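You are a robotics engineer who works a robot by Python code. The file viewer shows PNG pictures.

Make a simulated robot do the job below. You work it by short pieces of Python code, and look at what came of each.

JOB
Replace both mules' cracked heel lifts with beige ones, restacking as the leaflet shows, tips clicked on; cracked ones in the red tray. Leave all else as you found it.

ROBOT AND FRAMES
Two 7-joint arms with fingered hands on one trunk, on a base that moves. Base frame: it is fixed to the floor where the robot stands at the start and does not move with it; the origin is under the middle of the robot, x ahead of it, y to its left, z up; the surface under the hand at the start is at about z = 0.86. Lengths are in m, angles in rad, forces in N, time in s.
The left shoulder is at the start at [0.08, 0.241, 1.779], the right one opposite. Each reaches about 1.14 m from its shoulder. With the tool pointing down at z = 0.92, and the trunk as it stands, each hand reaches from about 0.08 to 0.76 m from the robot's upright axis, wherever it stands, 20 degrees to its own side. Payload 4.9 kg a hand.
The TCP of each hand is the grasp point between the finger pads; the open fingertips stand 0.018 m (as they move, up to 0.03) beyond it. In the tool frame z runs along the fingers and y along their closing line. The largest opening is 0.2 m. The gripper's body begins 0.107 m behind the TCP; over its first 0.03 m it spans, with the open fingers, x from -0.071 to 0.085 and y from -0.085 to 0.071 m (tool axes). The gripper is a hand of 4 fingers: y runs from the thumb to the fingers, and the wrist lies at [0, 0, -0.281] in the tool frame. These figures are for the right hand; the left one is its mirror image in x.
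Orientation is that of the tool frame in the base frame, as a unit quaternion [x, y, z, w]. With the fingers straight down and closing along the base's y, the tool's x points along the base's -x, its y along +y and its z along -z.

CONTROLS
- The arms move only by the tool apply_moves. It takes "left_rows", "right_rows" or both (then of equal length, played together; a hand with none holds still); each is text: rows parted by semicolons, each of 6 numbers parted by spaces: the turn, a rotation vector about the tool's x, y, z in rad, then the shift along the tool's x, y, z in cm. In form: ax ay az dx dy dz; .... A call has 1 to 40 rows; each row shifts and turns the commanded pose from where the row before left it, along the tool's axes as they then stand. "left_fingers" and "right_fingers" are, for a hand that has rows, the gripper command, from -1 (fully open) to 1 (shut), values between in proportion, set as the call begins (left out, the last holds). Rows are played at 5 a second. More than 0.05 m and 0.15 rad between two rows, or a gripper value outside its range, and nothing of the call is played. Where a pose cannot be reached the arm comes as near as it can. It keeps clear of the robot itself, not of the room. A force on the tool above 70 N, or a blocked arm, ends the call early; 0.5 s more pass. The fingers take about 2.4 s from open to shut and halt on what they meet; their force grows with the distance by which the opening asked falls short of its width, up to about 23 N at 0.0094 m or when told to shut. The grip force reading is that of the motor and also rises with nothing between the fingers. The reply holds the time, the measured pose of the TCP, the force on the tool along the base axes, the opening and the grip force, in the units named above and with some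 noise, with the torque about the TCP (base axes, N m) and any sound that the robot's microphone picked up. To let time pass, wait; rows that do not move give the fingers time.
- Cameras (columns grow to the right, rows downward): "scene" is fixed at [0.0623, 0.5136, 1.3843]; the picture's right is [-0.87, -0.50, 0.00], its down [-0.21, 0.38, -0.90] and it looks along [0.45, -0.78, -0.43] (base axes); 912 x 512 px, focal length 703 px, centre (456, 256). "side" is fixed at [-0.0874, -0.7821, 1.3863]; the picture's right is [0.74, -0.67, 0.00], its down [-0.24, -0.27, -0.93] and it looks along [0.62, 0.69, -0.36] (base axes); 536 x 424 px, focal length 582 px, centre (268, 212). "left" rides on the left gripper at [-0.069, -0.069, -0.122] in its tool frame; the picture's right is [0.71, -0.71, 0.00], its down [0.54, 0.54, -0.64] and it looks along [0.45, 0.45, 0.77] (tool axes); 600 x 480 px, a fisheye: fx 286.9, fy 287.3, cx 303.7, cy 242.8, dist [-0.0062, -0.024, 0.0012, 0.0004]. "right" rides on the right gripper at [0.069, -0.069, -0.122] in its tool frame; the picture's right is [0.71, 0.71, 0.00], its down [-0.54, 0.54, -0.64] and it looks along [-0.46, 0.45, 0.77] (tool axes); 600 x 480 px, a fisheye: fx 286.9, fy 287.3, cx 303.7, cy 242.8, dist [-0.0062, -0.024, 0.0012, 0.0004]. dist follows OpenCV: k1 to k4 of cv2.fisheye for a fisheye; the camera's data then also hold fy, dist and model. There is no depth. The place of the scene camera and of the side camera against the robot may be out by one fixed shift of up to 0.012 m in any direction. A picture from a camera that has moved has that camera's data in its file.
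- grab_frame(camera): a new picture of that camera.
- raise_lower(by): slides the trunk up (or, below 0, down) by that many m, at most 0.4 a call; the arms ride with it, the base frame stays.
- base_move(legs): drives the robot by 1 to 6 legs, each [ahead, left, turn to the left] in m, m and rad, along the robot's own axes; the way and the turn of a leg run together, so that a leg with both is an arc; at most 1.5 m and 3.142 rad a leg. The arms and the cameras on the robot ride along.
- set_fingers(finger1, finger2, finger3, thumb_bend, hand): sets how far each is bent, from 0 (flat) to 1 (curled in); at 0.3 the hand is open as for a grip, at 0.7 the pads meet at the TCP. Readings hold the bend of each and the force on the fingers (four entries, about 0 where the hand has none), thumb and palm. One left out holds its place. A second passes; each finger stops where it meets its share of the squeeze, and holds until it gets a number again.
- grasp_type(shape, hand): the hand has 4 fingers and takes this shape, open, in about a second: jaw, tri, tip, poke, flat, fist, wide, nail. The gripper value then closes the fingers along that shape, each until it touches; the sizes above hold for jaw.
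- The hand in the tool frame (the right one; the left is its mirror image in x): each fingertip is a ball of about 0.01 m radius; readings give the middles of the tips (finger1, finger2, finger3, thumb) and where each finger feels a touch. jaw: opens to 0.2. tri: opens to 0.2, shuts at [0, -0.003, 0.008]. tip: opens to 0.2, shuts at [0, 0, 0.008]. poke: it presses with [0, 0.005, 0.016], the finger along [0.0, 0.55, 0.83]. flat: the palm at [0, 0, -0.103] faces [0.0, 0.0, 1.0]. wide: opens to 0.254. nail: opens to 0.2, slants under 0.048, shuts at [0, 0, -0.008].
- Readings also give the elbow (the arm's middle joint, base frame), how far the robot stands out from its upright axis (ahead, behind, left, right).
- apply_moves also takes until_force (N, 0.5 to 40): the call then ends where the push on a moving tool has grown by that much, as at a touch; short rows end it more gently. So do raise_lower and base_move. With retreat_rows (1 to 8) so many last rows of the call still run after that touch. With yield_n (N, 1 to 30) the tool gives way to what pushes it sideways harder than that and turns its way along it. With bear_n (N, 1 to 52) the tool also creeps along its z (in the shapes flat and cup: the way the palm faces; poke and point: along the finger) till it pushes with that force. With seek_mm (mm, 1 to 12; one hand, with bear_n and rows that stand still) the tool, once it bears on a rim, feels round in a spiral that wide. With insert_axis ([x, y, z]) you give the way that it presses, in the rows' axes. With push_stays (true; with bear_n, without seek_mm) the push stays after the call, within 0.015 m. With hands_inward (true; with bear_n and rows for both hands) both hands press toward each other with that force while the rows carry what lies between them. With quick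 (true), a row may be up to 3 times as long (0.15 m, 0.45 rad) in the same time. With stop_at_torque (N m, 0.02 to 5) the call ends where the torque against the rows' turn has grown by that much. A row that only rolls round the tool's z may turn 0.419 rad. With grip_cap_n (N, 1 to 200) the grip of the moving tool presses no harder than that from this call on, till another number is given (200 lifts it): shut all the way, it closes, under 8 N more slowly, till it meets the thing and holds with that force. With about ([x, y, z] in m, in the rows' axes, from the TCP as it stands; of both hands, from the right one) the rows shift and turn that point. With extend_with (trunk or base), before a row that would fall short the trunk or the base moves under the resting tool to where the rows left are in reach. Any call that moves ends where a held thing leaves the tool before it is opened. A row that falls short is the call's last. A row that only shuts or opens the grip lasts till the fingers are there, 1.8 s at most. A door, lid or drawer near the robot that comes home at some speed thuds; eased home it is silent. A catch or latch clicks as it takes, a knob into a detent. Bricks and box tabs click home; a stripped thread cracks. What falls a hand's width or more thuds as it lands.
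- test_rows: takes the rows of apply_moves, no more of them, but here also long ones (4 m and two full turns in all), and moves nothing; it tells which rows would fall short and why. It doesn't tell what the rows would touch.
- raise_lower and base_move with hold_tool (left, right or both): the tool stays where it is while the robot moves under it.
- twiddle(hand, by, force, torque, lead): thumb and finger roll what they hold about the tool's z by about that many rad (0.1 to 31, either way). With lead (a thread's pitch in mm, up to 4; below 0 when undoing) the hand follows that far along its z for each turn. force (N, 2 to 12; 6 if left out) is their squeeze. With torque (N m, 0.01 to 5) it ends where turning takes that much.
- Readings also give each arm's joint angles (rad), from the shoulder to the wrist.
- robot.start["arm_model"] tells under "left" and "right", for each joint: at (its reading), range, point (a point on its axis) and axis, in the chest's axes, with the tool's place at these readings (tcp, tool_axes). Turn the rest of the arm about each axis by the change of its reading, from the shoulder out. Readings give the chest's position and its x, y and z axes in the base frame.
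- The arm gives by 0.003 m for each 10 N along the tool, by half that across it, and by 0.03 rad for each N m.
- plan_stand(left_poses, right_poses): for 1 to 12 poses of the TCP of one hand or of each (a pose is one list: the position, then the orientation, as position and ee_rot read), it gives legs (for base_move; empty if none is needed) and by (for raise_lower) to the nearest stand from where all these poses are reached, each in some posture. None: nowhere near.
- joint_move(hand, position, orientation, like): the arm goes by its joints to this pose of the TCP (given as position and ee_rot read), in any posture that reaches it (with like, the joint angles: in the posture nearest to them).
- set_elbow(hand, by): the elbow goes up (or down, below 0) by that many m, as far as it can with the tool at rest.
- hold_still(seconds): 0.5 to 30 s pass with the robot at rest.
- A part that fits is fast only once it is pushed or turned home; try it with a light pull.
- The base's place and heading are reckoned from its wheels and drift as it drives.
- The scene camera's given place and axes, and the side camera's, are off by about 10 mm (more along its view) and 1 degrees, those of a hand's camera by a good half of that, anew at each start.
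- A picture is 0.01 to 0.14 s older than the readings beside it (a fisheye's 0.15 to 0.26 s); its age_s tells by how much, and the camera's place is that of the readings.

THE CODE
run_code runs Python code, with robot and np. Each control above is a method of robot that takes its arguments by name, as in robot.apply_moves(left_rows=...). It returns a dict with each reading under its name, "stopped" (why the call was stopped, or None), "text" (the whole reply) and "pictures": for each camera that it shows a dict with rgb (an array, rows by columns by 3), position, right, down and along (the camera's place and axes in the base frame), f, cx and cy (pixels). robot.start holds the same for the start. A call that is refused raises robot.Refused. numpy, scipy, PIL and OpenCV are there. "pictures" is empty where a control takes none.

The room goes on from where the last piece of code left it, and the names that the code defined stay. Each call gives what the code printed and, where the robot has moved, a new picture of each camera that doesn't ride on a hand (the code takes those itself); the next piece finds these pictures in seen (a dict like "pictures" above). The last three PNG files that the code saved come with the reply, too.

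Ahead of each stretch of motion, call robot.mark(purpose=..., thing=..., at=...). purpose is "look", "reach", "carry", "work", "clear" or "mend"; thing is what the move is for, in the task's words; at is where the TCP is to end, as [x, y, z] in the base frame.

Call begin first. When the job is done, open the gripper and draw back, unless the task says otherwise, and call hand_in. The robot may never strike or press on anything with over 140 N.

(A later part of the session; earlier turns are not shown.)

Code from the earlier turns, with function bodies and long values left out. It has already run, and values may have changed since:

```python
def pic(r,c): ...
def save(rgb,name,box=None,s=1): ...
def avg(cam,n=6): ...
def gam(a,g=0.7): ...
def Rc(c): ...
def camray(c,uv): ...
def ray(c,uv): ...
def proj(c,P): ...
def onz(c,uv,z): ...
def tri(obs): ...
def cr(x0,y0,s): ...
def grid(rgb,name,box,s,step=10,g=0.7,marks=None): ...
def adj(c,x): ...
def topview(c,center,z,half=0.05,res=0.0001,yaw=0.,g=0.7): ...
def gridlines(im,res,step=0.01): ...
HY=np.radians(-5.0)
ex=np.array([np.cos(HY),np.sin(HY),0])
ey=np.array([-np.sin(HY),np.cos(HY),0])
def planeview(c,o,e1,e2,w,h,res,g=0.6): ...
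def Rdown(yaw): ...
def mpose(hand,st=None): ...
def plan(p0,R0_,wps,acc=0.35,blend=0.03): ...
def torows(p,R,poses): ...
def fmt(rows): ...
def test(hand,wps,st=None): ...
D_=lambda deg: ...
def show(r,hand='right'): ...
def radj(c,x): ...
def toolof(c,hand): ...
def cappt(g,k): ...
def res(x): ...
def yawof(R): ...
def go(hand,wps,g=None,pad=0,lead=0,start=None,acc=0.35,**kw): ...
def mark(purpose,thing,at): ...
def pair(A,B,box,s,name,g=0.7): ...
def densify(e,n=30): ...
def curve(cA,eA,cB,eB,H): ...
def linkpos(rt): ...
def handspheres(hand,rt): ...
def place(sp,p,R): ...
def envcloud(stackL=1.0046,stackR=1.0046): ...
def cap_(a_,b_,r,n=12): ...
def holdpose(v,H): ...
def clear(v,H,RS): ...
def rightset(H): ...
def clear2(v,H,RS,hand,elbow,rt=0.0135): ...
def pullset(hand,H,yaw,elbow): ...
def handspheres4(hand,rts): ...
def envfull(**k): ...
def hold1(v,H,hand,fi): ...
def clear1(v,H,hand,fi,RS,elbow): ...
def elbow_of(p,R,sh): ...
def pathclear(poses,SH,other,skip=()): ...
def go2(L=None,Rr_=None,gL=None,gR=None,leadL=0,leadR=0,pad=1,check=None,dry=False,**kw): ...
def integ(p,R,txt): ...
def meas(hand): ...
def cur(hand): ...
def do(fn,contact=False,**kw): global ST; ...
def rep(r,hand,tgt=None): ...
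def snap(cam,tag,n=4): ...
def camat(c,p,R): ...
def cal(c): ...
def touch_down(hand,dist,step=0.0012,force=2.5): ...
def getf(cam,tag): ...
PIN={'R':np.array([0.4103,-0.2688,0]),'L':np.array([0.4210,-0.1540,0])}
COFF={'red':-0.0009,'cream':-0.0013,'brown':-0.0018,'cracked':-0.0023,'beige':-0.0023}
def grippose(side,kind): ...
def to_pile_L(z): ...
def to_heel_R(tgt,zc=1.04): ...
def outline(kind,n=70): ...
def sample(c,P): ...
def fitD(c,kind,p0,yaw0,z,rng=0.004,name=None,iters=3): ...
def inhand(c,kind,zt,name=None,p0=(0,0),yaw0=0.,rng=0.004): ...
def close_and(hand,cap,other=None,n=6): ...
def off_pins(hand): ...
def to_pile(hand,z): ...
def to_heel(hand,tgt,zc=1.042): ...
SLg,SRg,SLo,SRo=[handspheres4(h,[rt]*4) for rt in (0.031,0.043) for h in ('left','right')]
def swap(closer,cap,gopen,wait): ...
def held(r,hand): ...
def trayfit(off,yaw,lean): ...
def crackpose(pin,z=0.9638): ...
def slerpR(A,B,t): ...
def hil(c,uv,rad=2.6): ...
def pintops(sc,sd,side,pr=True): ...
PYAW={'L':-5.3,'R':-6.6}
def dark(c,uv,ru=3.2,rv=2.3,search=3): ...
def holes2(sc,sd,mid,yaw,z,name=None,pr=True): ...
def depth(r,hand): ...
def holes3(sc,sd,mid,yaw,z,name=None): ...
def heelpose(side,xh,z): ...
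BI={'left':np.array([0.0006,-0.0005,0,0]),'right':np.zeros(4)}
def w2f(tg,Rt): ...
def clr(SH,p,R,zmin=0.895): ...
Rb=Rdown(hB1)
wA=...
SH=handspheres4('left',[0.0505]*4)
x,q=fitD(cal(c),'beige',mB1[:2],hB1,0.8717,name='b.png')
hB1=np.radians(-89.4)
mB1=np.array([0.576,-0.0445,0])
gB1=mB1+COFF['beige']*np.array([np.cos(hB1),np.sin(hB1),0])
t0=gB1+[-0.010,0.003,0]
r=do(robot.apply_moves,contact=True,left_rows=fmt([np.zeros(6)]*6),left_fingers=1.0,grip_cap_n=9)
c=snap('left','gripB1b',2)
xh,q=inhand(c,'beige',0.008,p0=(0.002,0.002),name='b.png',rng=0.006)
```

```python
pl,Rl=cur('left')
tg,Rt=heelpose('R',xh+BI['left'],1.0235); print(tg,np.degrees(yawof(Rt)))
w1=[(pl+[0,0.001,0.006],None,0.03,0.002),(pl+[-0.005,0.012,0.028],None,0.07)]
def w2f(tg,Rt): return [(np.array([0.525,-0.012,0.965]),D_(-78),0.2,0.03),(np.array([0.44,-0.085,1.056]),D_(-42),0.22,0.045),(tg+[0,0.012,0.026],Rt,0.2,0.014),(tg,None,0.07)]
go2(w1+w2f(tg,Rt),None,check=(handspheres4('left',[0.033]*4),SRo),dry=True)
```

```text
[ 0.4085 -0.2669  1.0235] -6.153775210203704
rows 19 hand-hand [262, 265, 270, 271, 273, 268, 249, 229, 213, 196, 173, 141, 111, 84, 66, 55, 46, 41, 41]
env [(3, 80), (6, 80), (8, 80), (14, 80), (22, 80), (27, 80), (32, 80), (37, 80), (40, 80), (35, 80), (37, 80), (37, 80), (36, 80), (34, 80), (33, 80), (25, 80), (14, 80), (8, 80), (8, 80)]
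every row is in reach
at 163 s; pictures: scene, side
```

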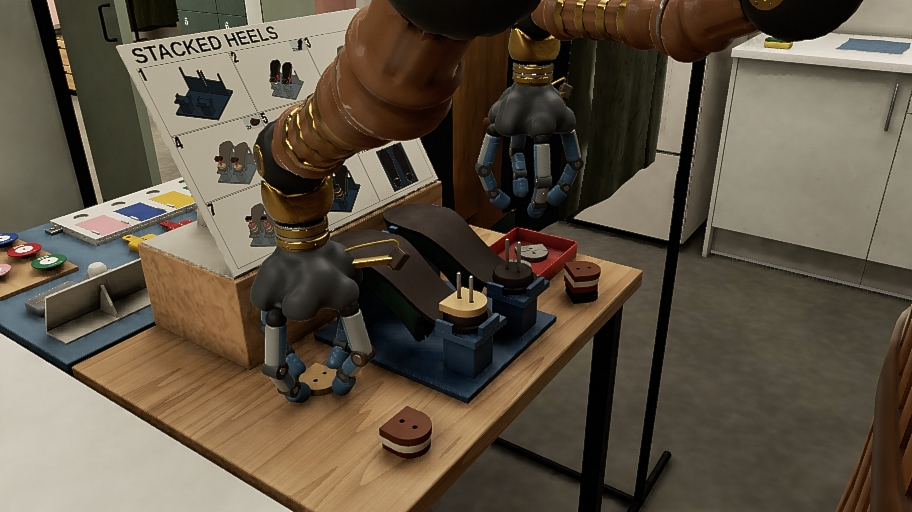

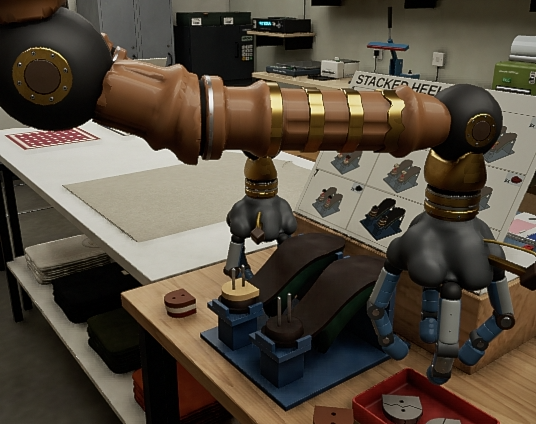

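```python
PYAW['R']=-5.9
tg,Rt=heelpose('R',xh+BI['left'],1.0235)
mark('carry','second beige heel lift',tg)
r=go('left',w1,lead=2,grip_cap_n=3)
d,m=depth(r,'left'); print(d,m)
if len(d)==4 and m<10.6 and not r['stopped'] and min(r['left_finger forces'][i] for i in (0,1,2,4))>1.5:
    r=go('left',w2f(tg,Rt),pad=1); print(depth(r,'left'),r.get('heard'))
a=snap('left','insB1',1); sc_=snap('scene','insB1',1); sd=snap('side','insB1',1)
grid(a['rgb'],'b.png',(150,60,450,360),3,20)
```

```text
left t 165.1 stop=None est [ 0.5614 -0.027   0.9065] meas-est [ 0.7  0.3 -0. ] err [ 0.4  0.2 -0. ] yaw -89.34 tilt [-0.0008  0.0019]
   F [-0.1, -0.1, -0.1] mean None T [-0.01, 0.0, 0.0] w 0.0476 gf 2.9 ff [2.5, 2.6, 2.4, 0.1, 2.6, 0.0]
   tips [[-0.0332, -0.0002, 0.0077], [0.0005, 0.0328, 0.0086], [0.0319, -0.0001, 0.0079], [0.0009, -0.0332, 0.0075]] 
   touch [[-0.0251, 0.0001, 0.0099], [-0.0009, 0.0248, 0.0086], [0.0244, 0.0002, 0.0095], [-0.0017, -0.0258, 0.0095]]
[2.2 0.  1.6 2. ] 9.375
left t 168.9 stop=None est [ 0.408  -0.2666  1.0232] meas-est [-0.5  0.3 -0.3] err [-0.5  0.3 -0.3] yaw -5.52 tilt [-0.0001 -0.    ]
   F [0.8, 0.1, -0.2] mean None T [-0.04, 0.01, 0.03] w 0.0473 gf 3.3 ff [2.6, 2.2, 1.7, 0.0, 2.4, 0.1]
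   tips [[-0.0332, -0.0002, 0.0077], [0.0005, 0.0328, 0.0086], [0.0319, -0.0001, 0.0079], [0.0009, -0.0332, 0.0075]] 
   touch [[-0.0251, 0.0002, 0.0098], [-0.0009, 0.0258, 0.0102], [0.025, -0.0003, 0.0097], [-0.0016, -0.0268, 0.009]]
(array([2.1, 1.6, 1.8, 1.5]), np.float64(9.675)) None
at 169 s; pictures: scene, side, b.png
```

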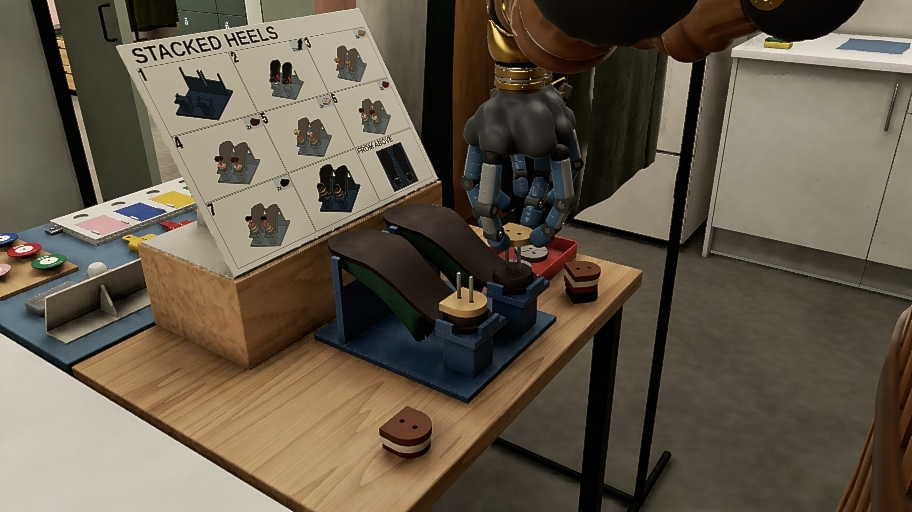

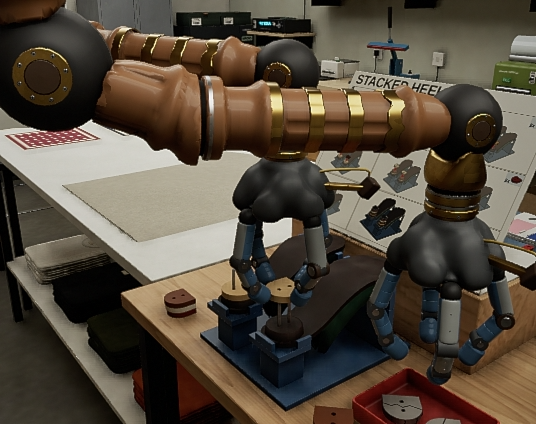

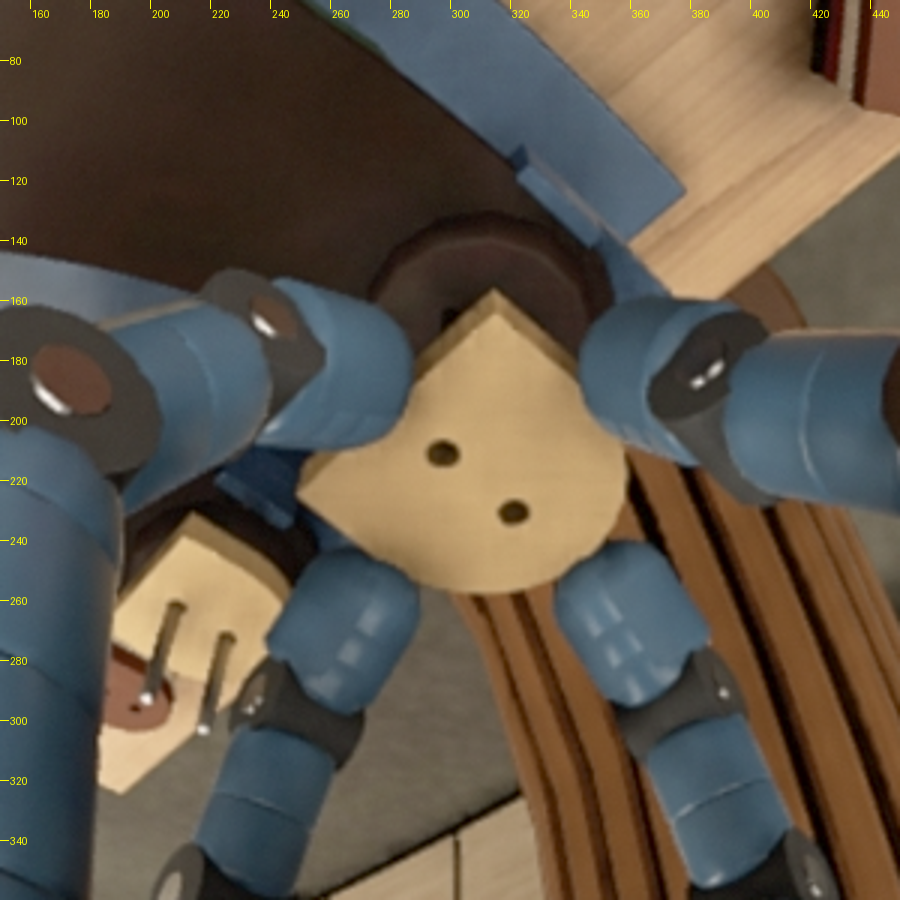

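```python
pe,Re=cur('left')
x,q=inhand(a,'beige',0.0085,p0=(0.002,0))
yw=yawof(Re)+x[2]
mid=holes3(sc_,sd,pe+0.003*ex,yw,pe[2]-0.010,'a.png')
print('mid',mid,'PIN-mid',1000*(PIN['R']-mid)[:2],'yaw',np.degrees(yw))
print('by hand cam',1000*(PIN['R']-(pe+(x[0]+0.0006)*ex+(x[1]-0.0005)*ey))[:2])
```

```text
insB1 beige: x 2.64 y -0.07 yaw -0.34 scale 1.015 (56, 47, 0.09)
  rear [ 0.4022 -0.2662  1.0131] [0.1, 0.1] front(scene) [ 0.4194 -0.268   1.0131] front(both) [ 0.4198 -0.2687  1.0129] [0.2, 0.2] q [0.77 0.82 0.75 0.69]
mid [ 0.4111 -0.2671  1.0131] PIN-mid [ 0.294  -0.3812] yaw -5.856687616867636
by hand cam [ 0.2301 -0.0665]
at 169 s; pictures: a.png
```

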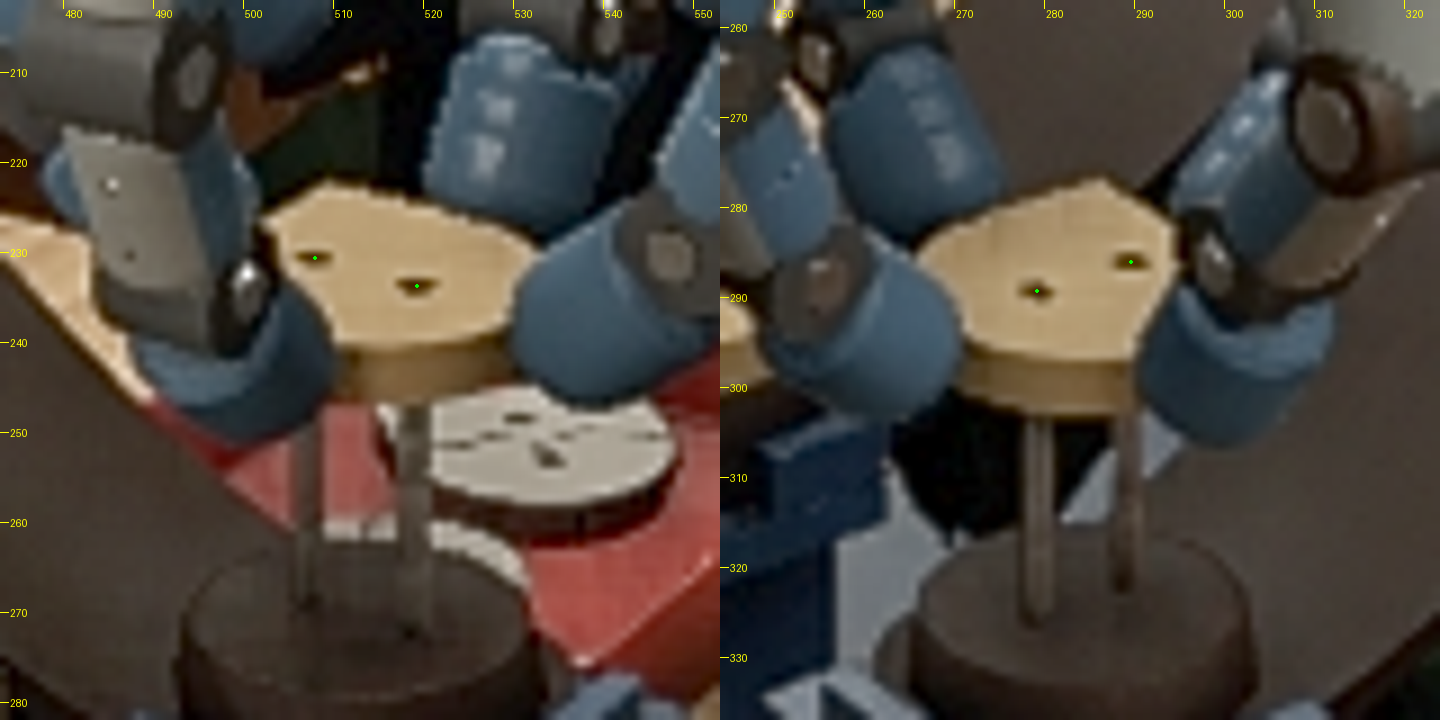

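```python
pe,Re=cur('left'); t0=pe+[0.0003,-0.0003,0]
tg=np.array([t0[0],t0[1],0.981])
w=[(t0+[0,0,-0.002],None,0.02,0.0005),(t0+[0,0,-0.010],None,0.015,0.001),(tg,None,0.025)]
A_=place(handspheres4('left',[0.041]*4),tg,Re); B_=place(SRo,*cur('right')); dh=(np.linalg.norm(A_[:,None,:3]-B_[None,:,:3],axis=2)-A_[:,None,3]-B_[None,:,3]).min(); print('hand-hand',dh)
assert dh>0.012
mark('carry','second beige heel lift',tg)
r=go('left',w,until_force=4)
print(depth(r,'left'),r.get('heard'))
sc_=snap('scene','onB1',1); sd=snap('side','onB1',1)
grid(sc_['rgb'],'a.png',(460,205,570,305),7,20); grid(sd['rgb'],'b.png',(235,260,335,355),8,20)
```

```text
hand-hand 0.03544068255869204
left t 170.2 stop=stopped in row 4 (left hand): the force on the tool changed by as much as was asked; the commanded pose now lies on the row's line, as far along as the tool got est [ 0.4085 -0.2667  1.0189] meas-est [0.4 0.2 0. ] err [ 0.2  0.1 37.9] yaw -5.57 tilt [-0.0004 -0.0007]
   F [-1.6, -1.8, 1.1] mean None T [-0.03, 0.01, 0.0] w 0.0476 gf 2.6 ff [2.8, 2.3, 2.4, 0.0, 3.5, 0.1]
   tips [[-0.0332, -0.0002, 0.0077], [0.0005, 0.0328, 0.0086], [0.0319, -0.0001, 0.0079], [0.0009, -0.0332, 0.0075]] 
   touch [[-0.026, 0.0002, 0.0107], [-0.0006, 0.0254, 0.01], [0.0248, 0.0003, 0.0091], [-0.0018, -0.0264, 0.0099]]
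(array([3. , 1.4, 1.2, 2.4]), np.float64(9.924999999999999)) None
at 170 s; pictures: scene, side, a.png, b.png
```

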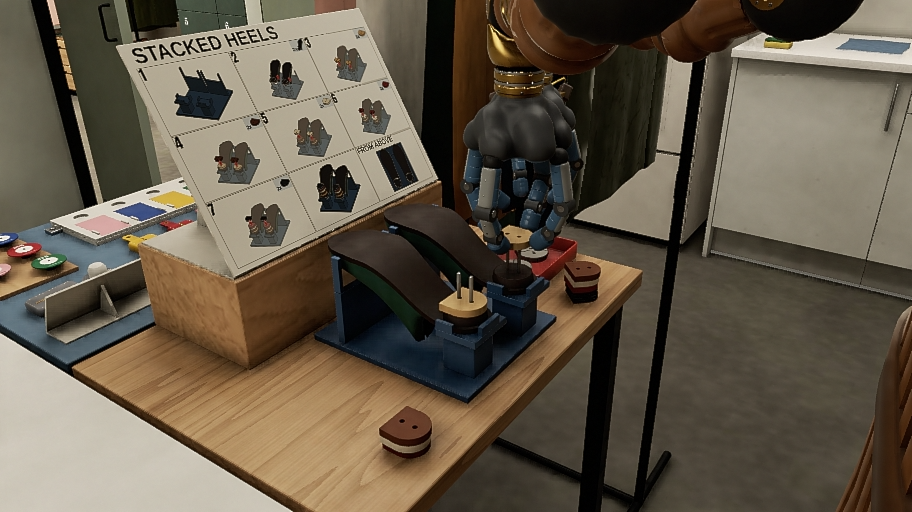

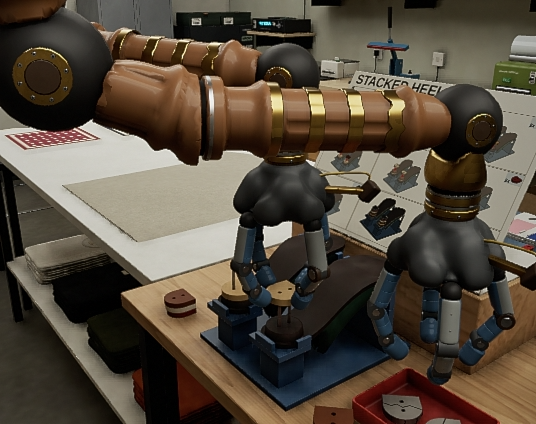

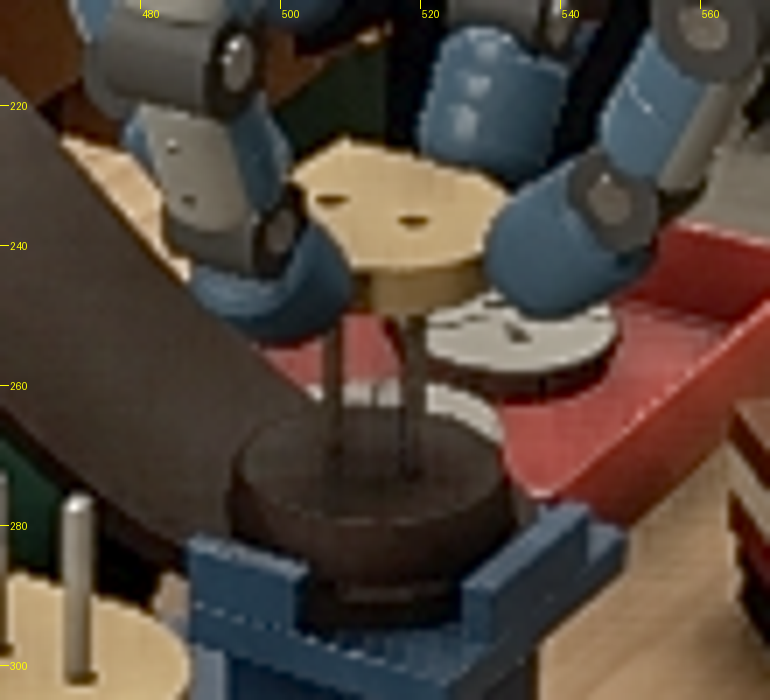

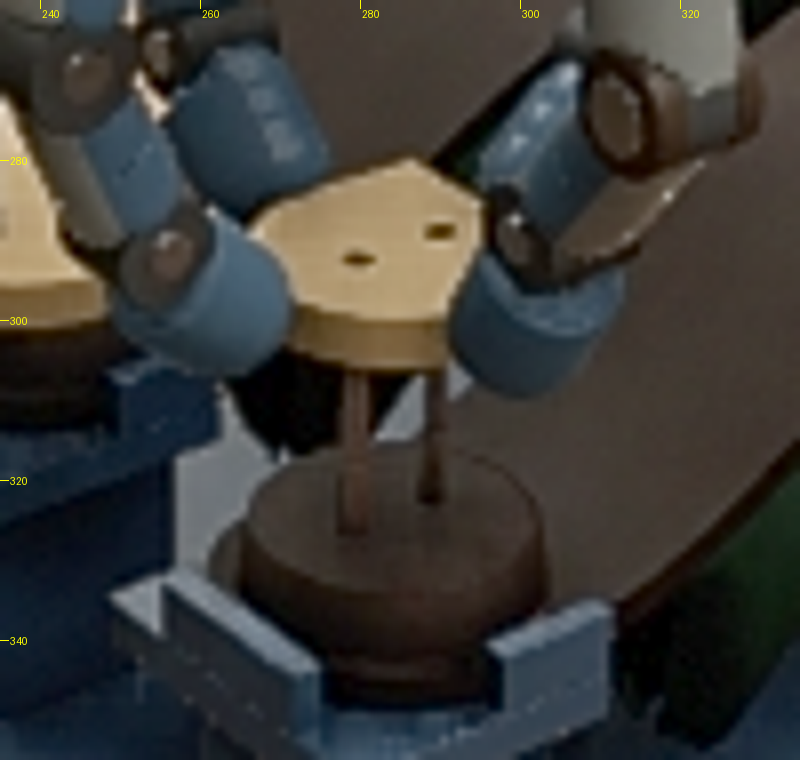

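```python
sc_=snap('scene','onB1',3); sd=snap('side','onB1',3)
pe,Re=cur('left')
mid=holes3(sc_,sd,pe+0.003*ex,yw,pe[2]-0.010,'a.png')
print('mid',mid,'PIN-mid',1000*(PIN['R']-mid)[:2])
for k in r:
    if 'stopped' in k or 'mean' in k: print(k,r[k])
```

```text
rear [ 0.4027 -0.267   1.0084] [0.1, 0.1] front(scene) [ 0.4203 -0.2682  1.0084] front(both) [ 0.4206 -0.2688  1.0082] [0.1, 0.1] q [0.77 0.77 0.75 0.73]
mid [ 0.4117 -0.268   1.0084] PIN-mid [-0.2915  0.4588]
stopped stopped in row 4 (left hand): the force on the tool changed by as much as was asked; the commanded pose now lies on the row's line, as far along as the tool got
stopped in row 4 (left hand) the force on the tool changed by as much as was asked; the commanded pose now lies on the row's line, as far along as the tool got
at 170 s; pictures: a.png
```

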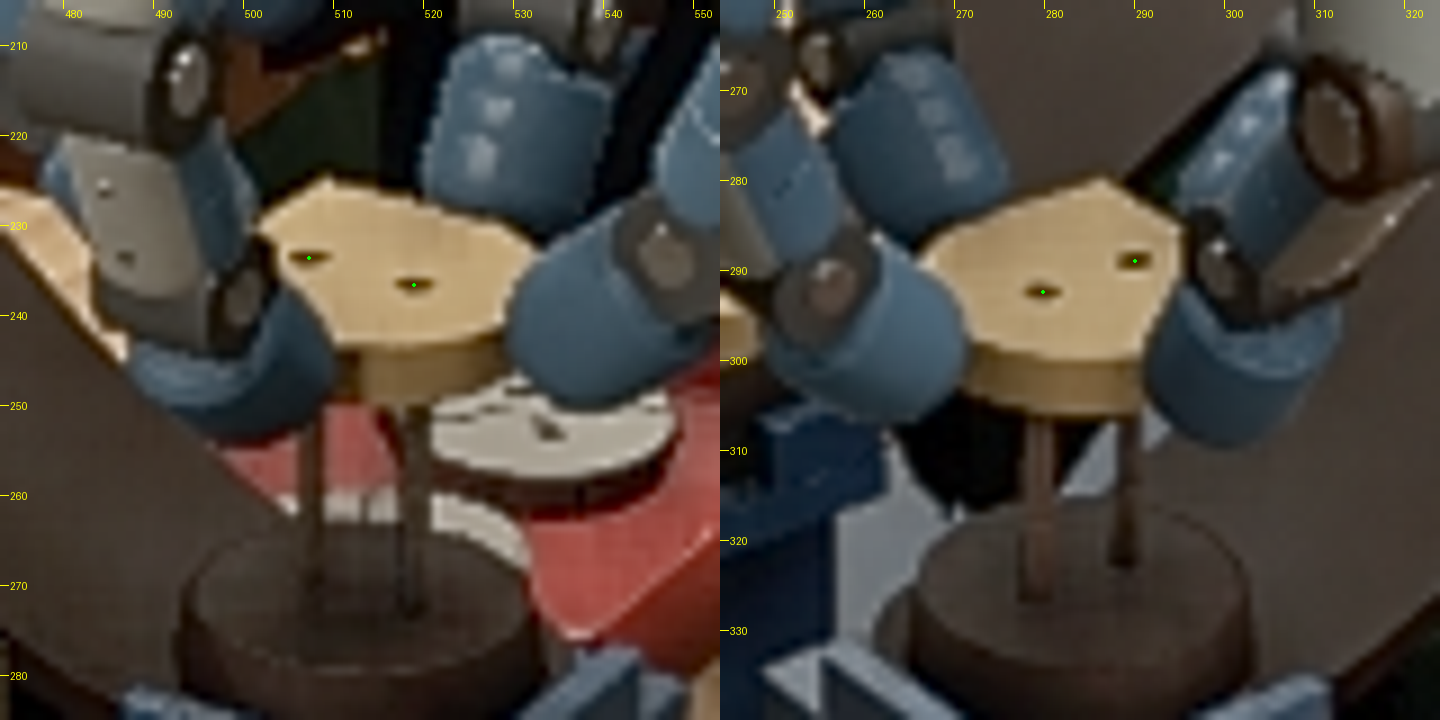

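```python
pe,Re=cur('left'); t0=pe+[-0.0003,0,0]
tg=np.array([t0[0],t0[1],0.981])
mark('carry','second beige heel lift',tg)
r=go('left',[(t0+[0,0,-0.005],None,0.012,0.001),(tg,None,0.025)],until_force=6)
print(depth(r,'left'),r.get('heard'))
sc_=snap('scene','onB1',1); sd=snap('side','onB1',1)
grid(sc_['rgb'],'a.png',(460,205,570,305),7,20); grid(sd['rgb'],'b.png',(235,260,335,355),8,20)
```

```text
left t 171.4 stop=stopped in row 3 (left hand): the force on the tool changed by as much as was asked; the commanded pose now lies on the row's line, as far along as the tool got est [ 0.4084 -0.2665  1.0166] meas-est [0.4 0.7 0. ] err [ 0.1  0.3 35.6] yaw -5.61 tilt [-0.0004 -0.001 ]
   F [0.1, -0.8, -1.0] mean None T [0.0, 0.01, 0.0] w 0.0476 gf 3.2 ff [2.8, 2.5, 2.1, 0.0, 2.6, 0.0]
   tips [[-0.0332, -0.0002, 0.0077], [0.0005, 0.0328, 0.0086], [0.0319, -0.0001, 0.0079], [0.0009, -0.0332, 0.0075]] 
   touch [[-0.0249, 0.0004, 0.0095], [-0.001, 0.0246, 0.0094], [0.0232, -0.0003, 0.009], [-0.0006, -0.0254, 0.0086]]
(array([1.8, 0.8, 1.1, 1.1]), np.float64(9.125)) None
at 171 s; pictures: scene, side, a.png, b.png
```

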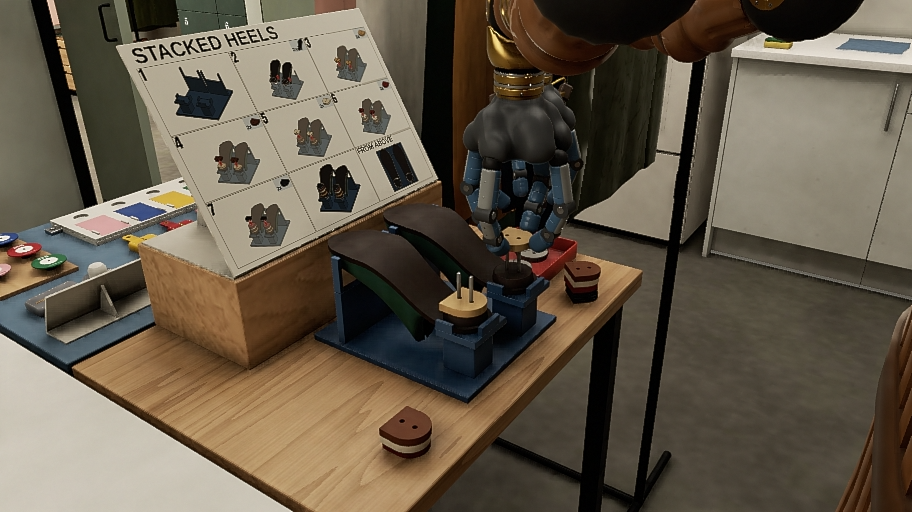

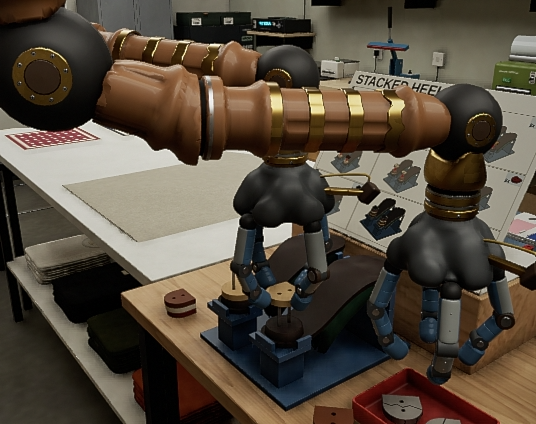

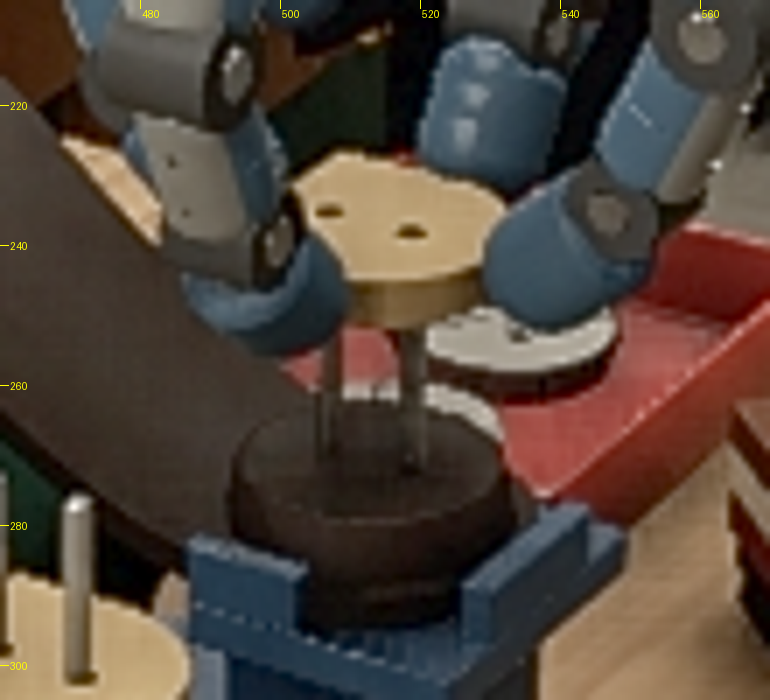

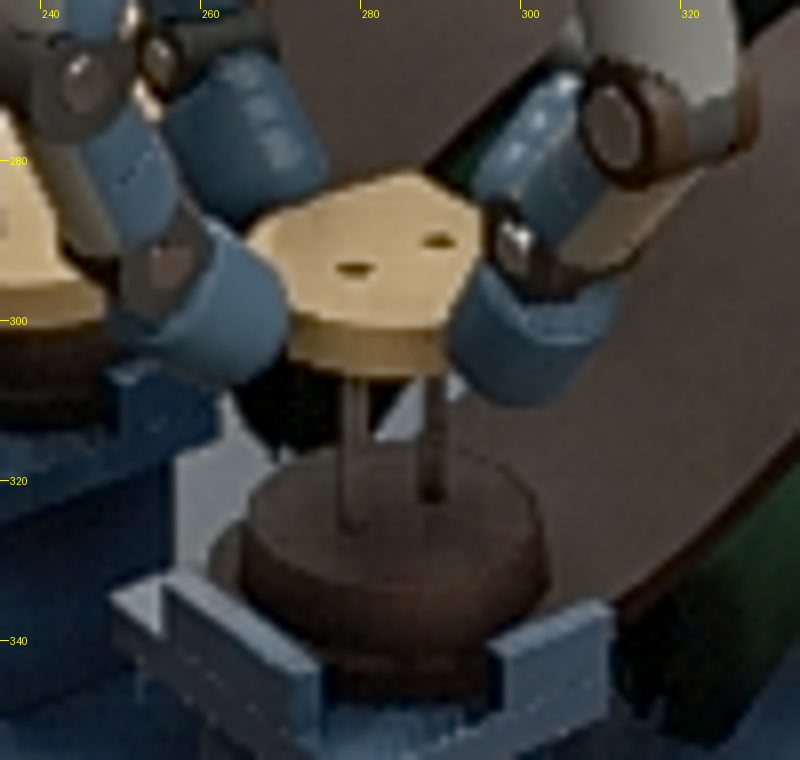

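```python
pe,Re=cur('left'); tg=np.array([pe[0],pe[1],0.981])
r=go('left',[(tg,None,0.025)],until_force=7)
print(depth(r,'left'),r.get('heard'))
sc_=snap('scene','onB1',1); sd=snap('side','onB1',1)
grid(sc_['rgb'],'a.png',(460,205,570,305),7,20); grid(sd['rgb'],'b.png',(235,260,335,355),8,20)
```

```text
left t 173.4 stop=None est [ 0.4081 -0.2665  0.9814] meas-est [-0.9 -0.   0.4] err [-0.3 -0.   0.4] yaw -5.64 tilt [-0.0004 -0.0011]
   F [0.2, -1.7, 1.7] mean None T [-0.04, -0.01, -0.01] w 0.0469 gf 3.6 ff [2.5, 2.3, 2.3, 0.0, 3.9, 0.0]
   tips [[-0.0332, -0.0002, 0.0077], [-0.0001, 0.0333, 0.0088], [0.0319, -0.0001, 0.0079], [0.0009, -0.0332, 0.0075]] 
   touch [[-0.0251, -0.0001, 0.0101], [-0.0001, 0.0255, 0.0101], [0.0244, -0.0013, 0.0089], [-0.0007, -0.0256, 0.0092]]
(array([2.4, 1.3, 1. , 1.7]), np.float64(9.575)) None
at 173 s; pictures: scene, side, a.png, b.png
```

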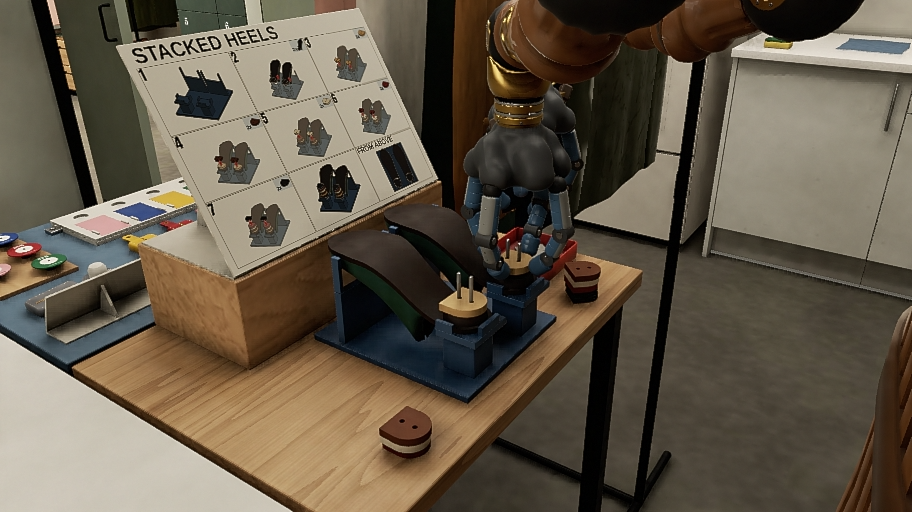

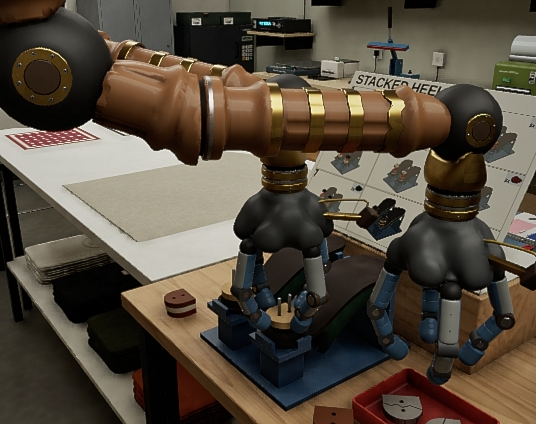

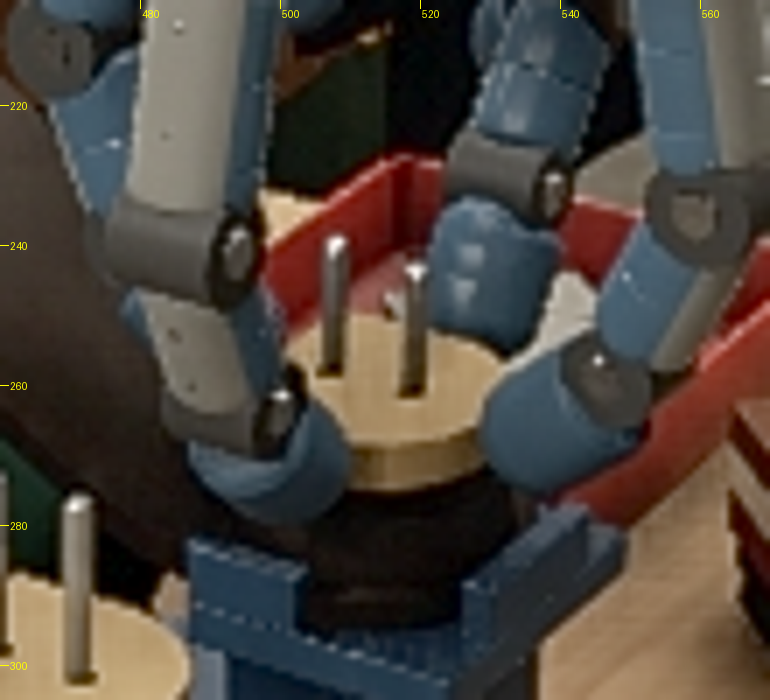

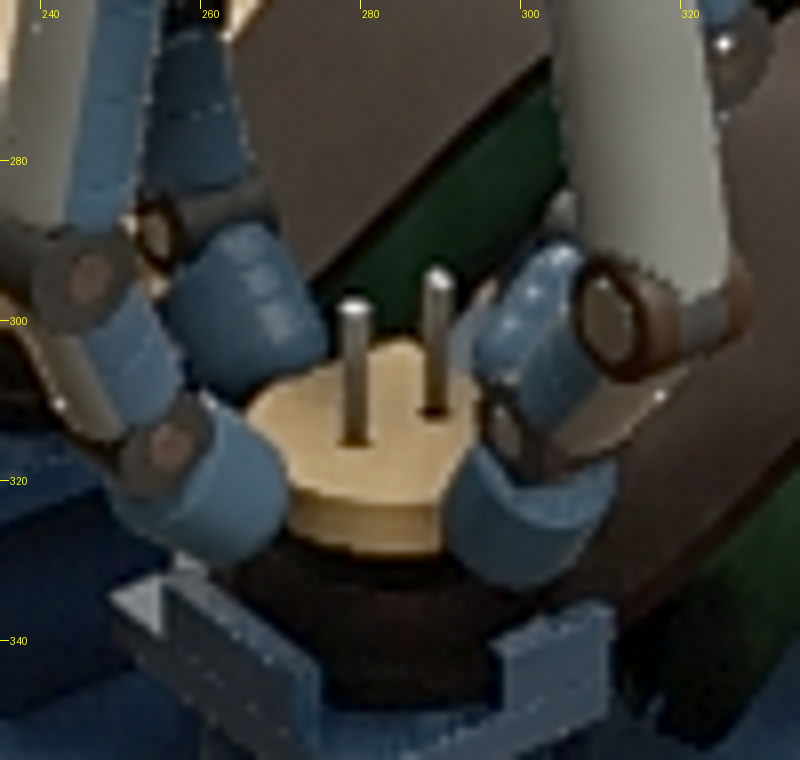

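```python
S=cal(snap('scene','piles',4))
x,q=fitD(S,'brown',(0.4074,0.0),HY,0.8907,name='a.png'); print('L',x,np.degrees(x[2]),q)
x,q=fitD(cal(getf('left','hoverB1b')),'brown',(0.4074,0.0),HY,0.8917); print('L hand',x,np.degrees(x[2]),q)
x,q=fitD(cal(getf('left','overBrownL')),'brown',(0.4074,0.0),HY,0.8917); print('L hand',x,np.degrees(x[2]),q)
x,q=fitD(S,'brown',(0.3597,-0.412),np.radians(40),0.9086,name='b.png'); print('R',x,np.degrees(x[2]),q)
def leave(hand,z):
    """off the heel and down round the top of the hand's pile"""
    p,_=cur(hand); P,Rp=PL[hand]
    if hand=='left': return [(np.array([p[0],p[1],1.036]),None,0.11,0.014),(P+[0.002,-0.018,1.03],Rp,0.23,0.05),(P+[0,0,z+0.022],None,0.2,0.01),(P+[0,0,z],None,0.05)]
    return [(np.array([p[0],p[1],1.036]),None,0.11,0.014),(P+[0.006,0.014,1.03],slerpR(Rp,Rdown(HY),0.22),0.23,0.05),(P+[0,0,z+0.022],Rp,0.2,0.01),(P+[0,0,z],None,0.05)]
PL={'left':(np.array([0.4056,0.0001,0]),D_(-5.1)),'right':(np.array([0.3583,-0.4133,0]),D_(40))}
wL=leave('left',0.8966)
P,Rp=PL['right']; wR=[(P+[0.012,-0.008,0.965],Rp,0.16,0.03),(P+[0,0,0.936],None,0.1,0.008),(P+[0,0,0.9141],None,0.05)]
SH=handspheres4('left',[0.042]*4); SHr=handspheres4('right',[0.042]*4)
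go2(wL,wR,leadL=2,leadR=7,check=(SH,SHr),dry=True)
```

```text
L [ 0.4065  0.002  -0.108   0.9951] -6.1890745879321605 (72, 52, 0.18)
L hand [ 0.4049  0.001  -0.1026  1.0012] -5.8789310078441215 (72, 65, 0.1)
L hand [ 0.407   0.0005 -0.1054  0.9982] -6.038931234677443 (69, 57, 0.14)
R [ 0.3578 -0.4089  0.6819  0.9928] 39.07158341151319 (69, 23, 0.45)
rows 19 hand-hand [35, 35, 35, 37, 44, 60, 92, 132, 171, 205, 236, 252, 257, 257, 259, 260, 259, 258, 258]
env [(3, 80), (3, 80), (4, 80), (4, 80), (15, 80), (19, 80), (18, 80), (17, 79), (16, 73), (17, 70), (37, 63), (44, 58), (41, 51), (37, 41), (32, 34), (28, 28), (22, 25), (16, 25), (16, 25)]
every row is in reach
at 173 s; pictures: scene, side, a.png, b.png
```

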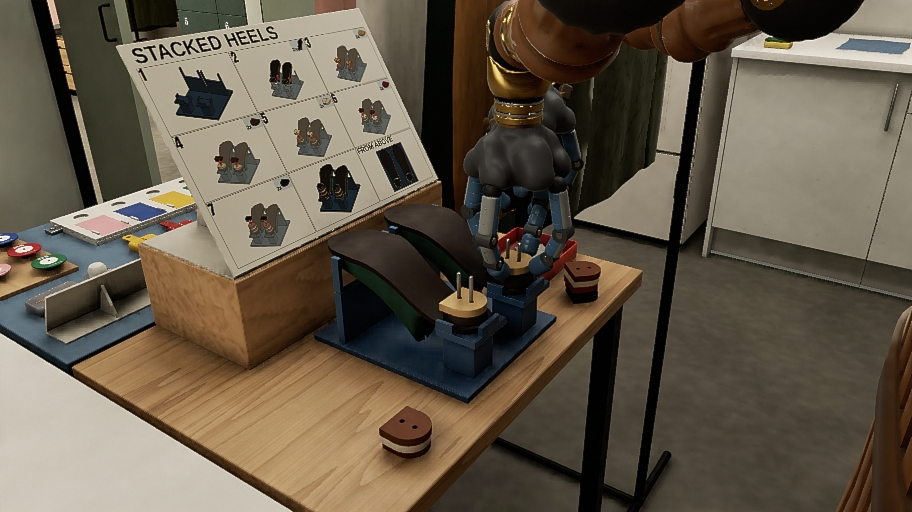

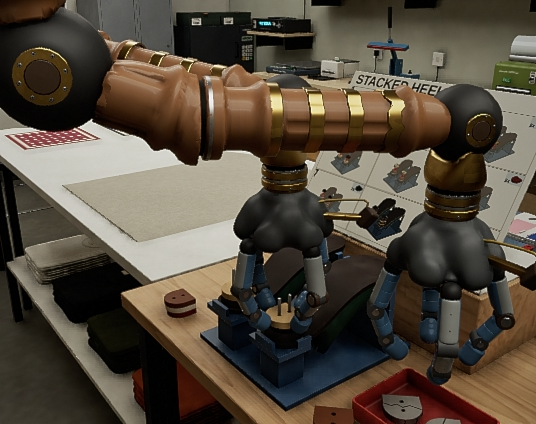

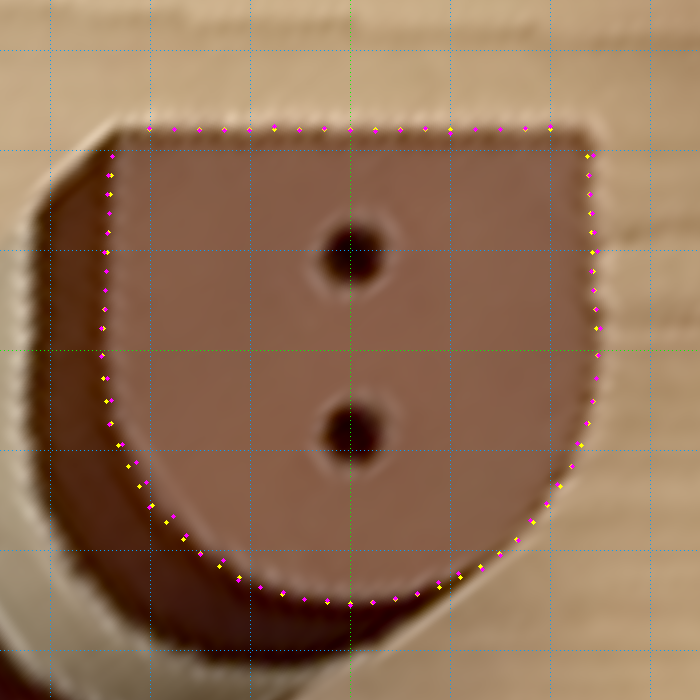

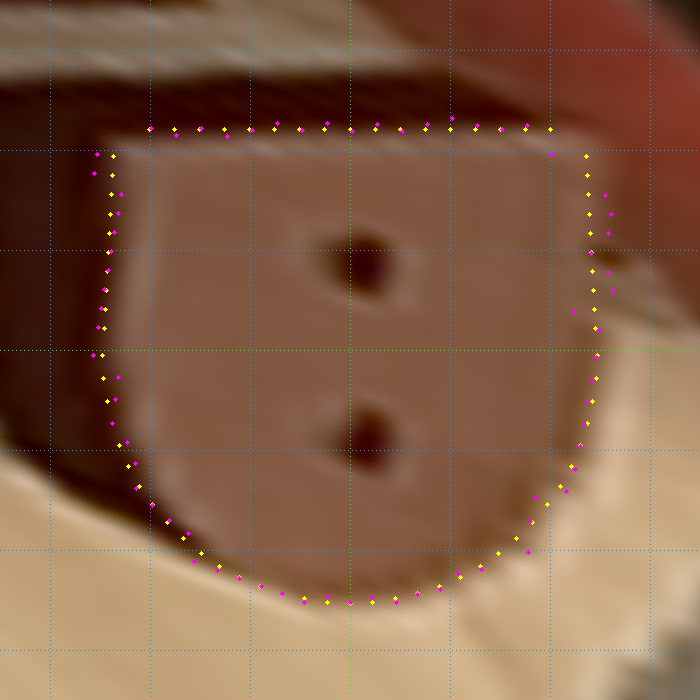

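```python
mark('reach','brown heel lifts',wR[-1][0])
r=go2(wL,wR,gL=0.36,gR=0.36,leadL=2,leadR=7,pad=1); print(r.get('heard'))
a=snap('left','pkBrownL',2); b=snap('right','pkBrownR',2); sc_=snap('scene','beiges',4); sd=snap('side','beiges',4)
inhand(a,'brown',0.0045,p0=(0.002,0)); inhand(b,'brown',0.0055,p0=(0.002,0))
for s_ in 'LR': pintops(sc_,sd,s_)
pair(a,b,(200,130,420,320),3.5,'a.png'); grid(sc_['rgb'],'b.png',(425,225,555,345),7,20)
```

```text
left t 178.5 stop=None est [0.4059 0.0004 0.8972] meas-est [0.4 0.4 0.6] err [0.3 0.3 0.6] yaw -5.19 tilt [-0.0021  0.0002]
   F [-0.2, 0.3, 0.6] mean None T [0.03, 0.01, -0.02] w 0.0625 gf 0.2 ff [0.0, 0.1, 0.1, 0.0, 0.1, 0.1]
   tips [[-0.0416, -0.0001, 0.0089], [0.0009, 0.0417, 0.009], [0.0425, -0.0012, 0.009], [-0.0001, -0.0419, 0.008]] 
   touch None
right t 178.5 stop=None est [ 0.3578 -0.4129  0.9138] meas-est [-0.4  0.3 -0.4] err [-0.5  0.4 -0.3] yaw 39.94 tilt [0.     0.0006]
   F [-0.3, -0.9, 0.2] mean None T [-0.02, 0.01, -0.02] w 0.0646 gf 0.1 ff [0.0, 0.0, 0.1, 0.0, 0.0, 0.0]
   tips [[0.0425, 0.0002, 0.0084], [0.0009, 0.0415, 0.008], [-0.0421, 0.0007, 0.0083], [0.0004, -0.0418, 0.0079]] 
   touch None
None
  pkBrownL brown: x 1.54 y 0.61 yaw -0.80 scale 0.995 (72, 64, 0.09)
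  pkBrownR brown: x 2.23 y 0.42 yaw -0.15 scale 1.005 (71, 54, 0.17)
   L 1 [ 0.4306 -0.1545  0.9997] [np.float64(0.7), np.float64(0.7)] [255, 201] [array([459.08, 273.12]), array([243.78, 265.61])]
   L -1 [ 0.4127 -0.1519  1.0002] [np.float64(0.6), np.float64(0.6)] [255, 161] [array([471.  , 276.84]), array([233.71, 268.15])]
L mid [ 0.4216 -0.1532  0.9999] vs PIN [0.04 0.1 ] len 18.0 yaw -8.4
   R 1 [ 0.4201 -0.2693  0.9993] [np.float64(0.4), np.float64(0.4)] [37, 182] [array([507.47, 239.43]), array([289.82, 295.11])]
   R -1 [ 0.4027 -0.2667  0.9996] [np.float64(0.8), np.float64(0.8)] [22, 254] [array([518.38, 242.32]), array([279.31, 298.52])]
R mid [ 0.4114 -0.268   0.9995] vs PIN [ 0.01 -0.53] len 17.6 yaw -8.5
at 179 s; pictures: scene, side, a.png, b.png
```

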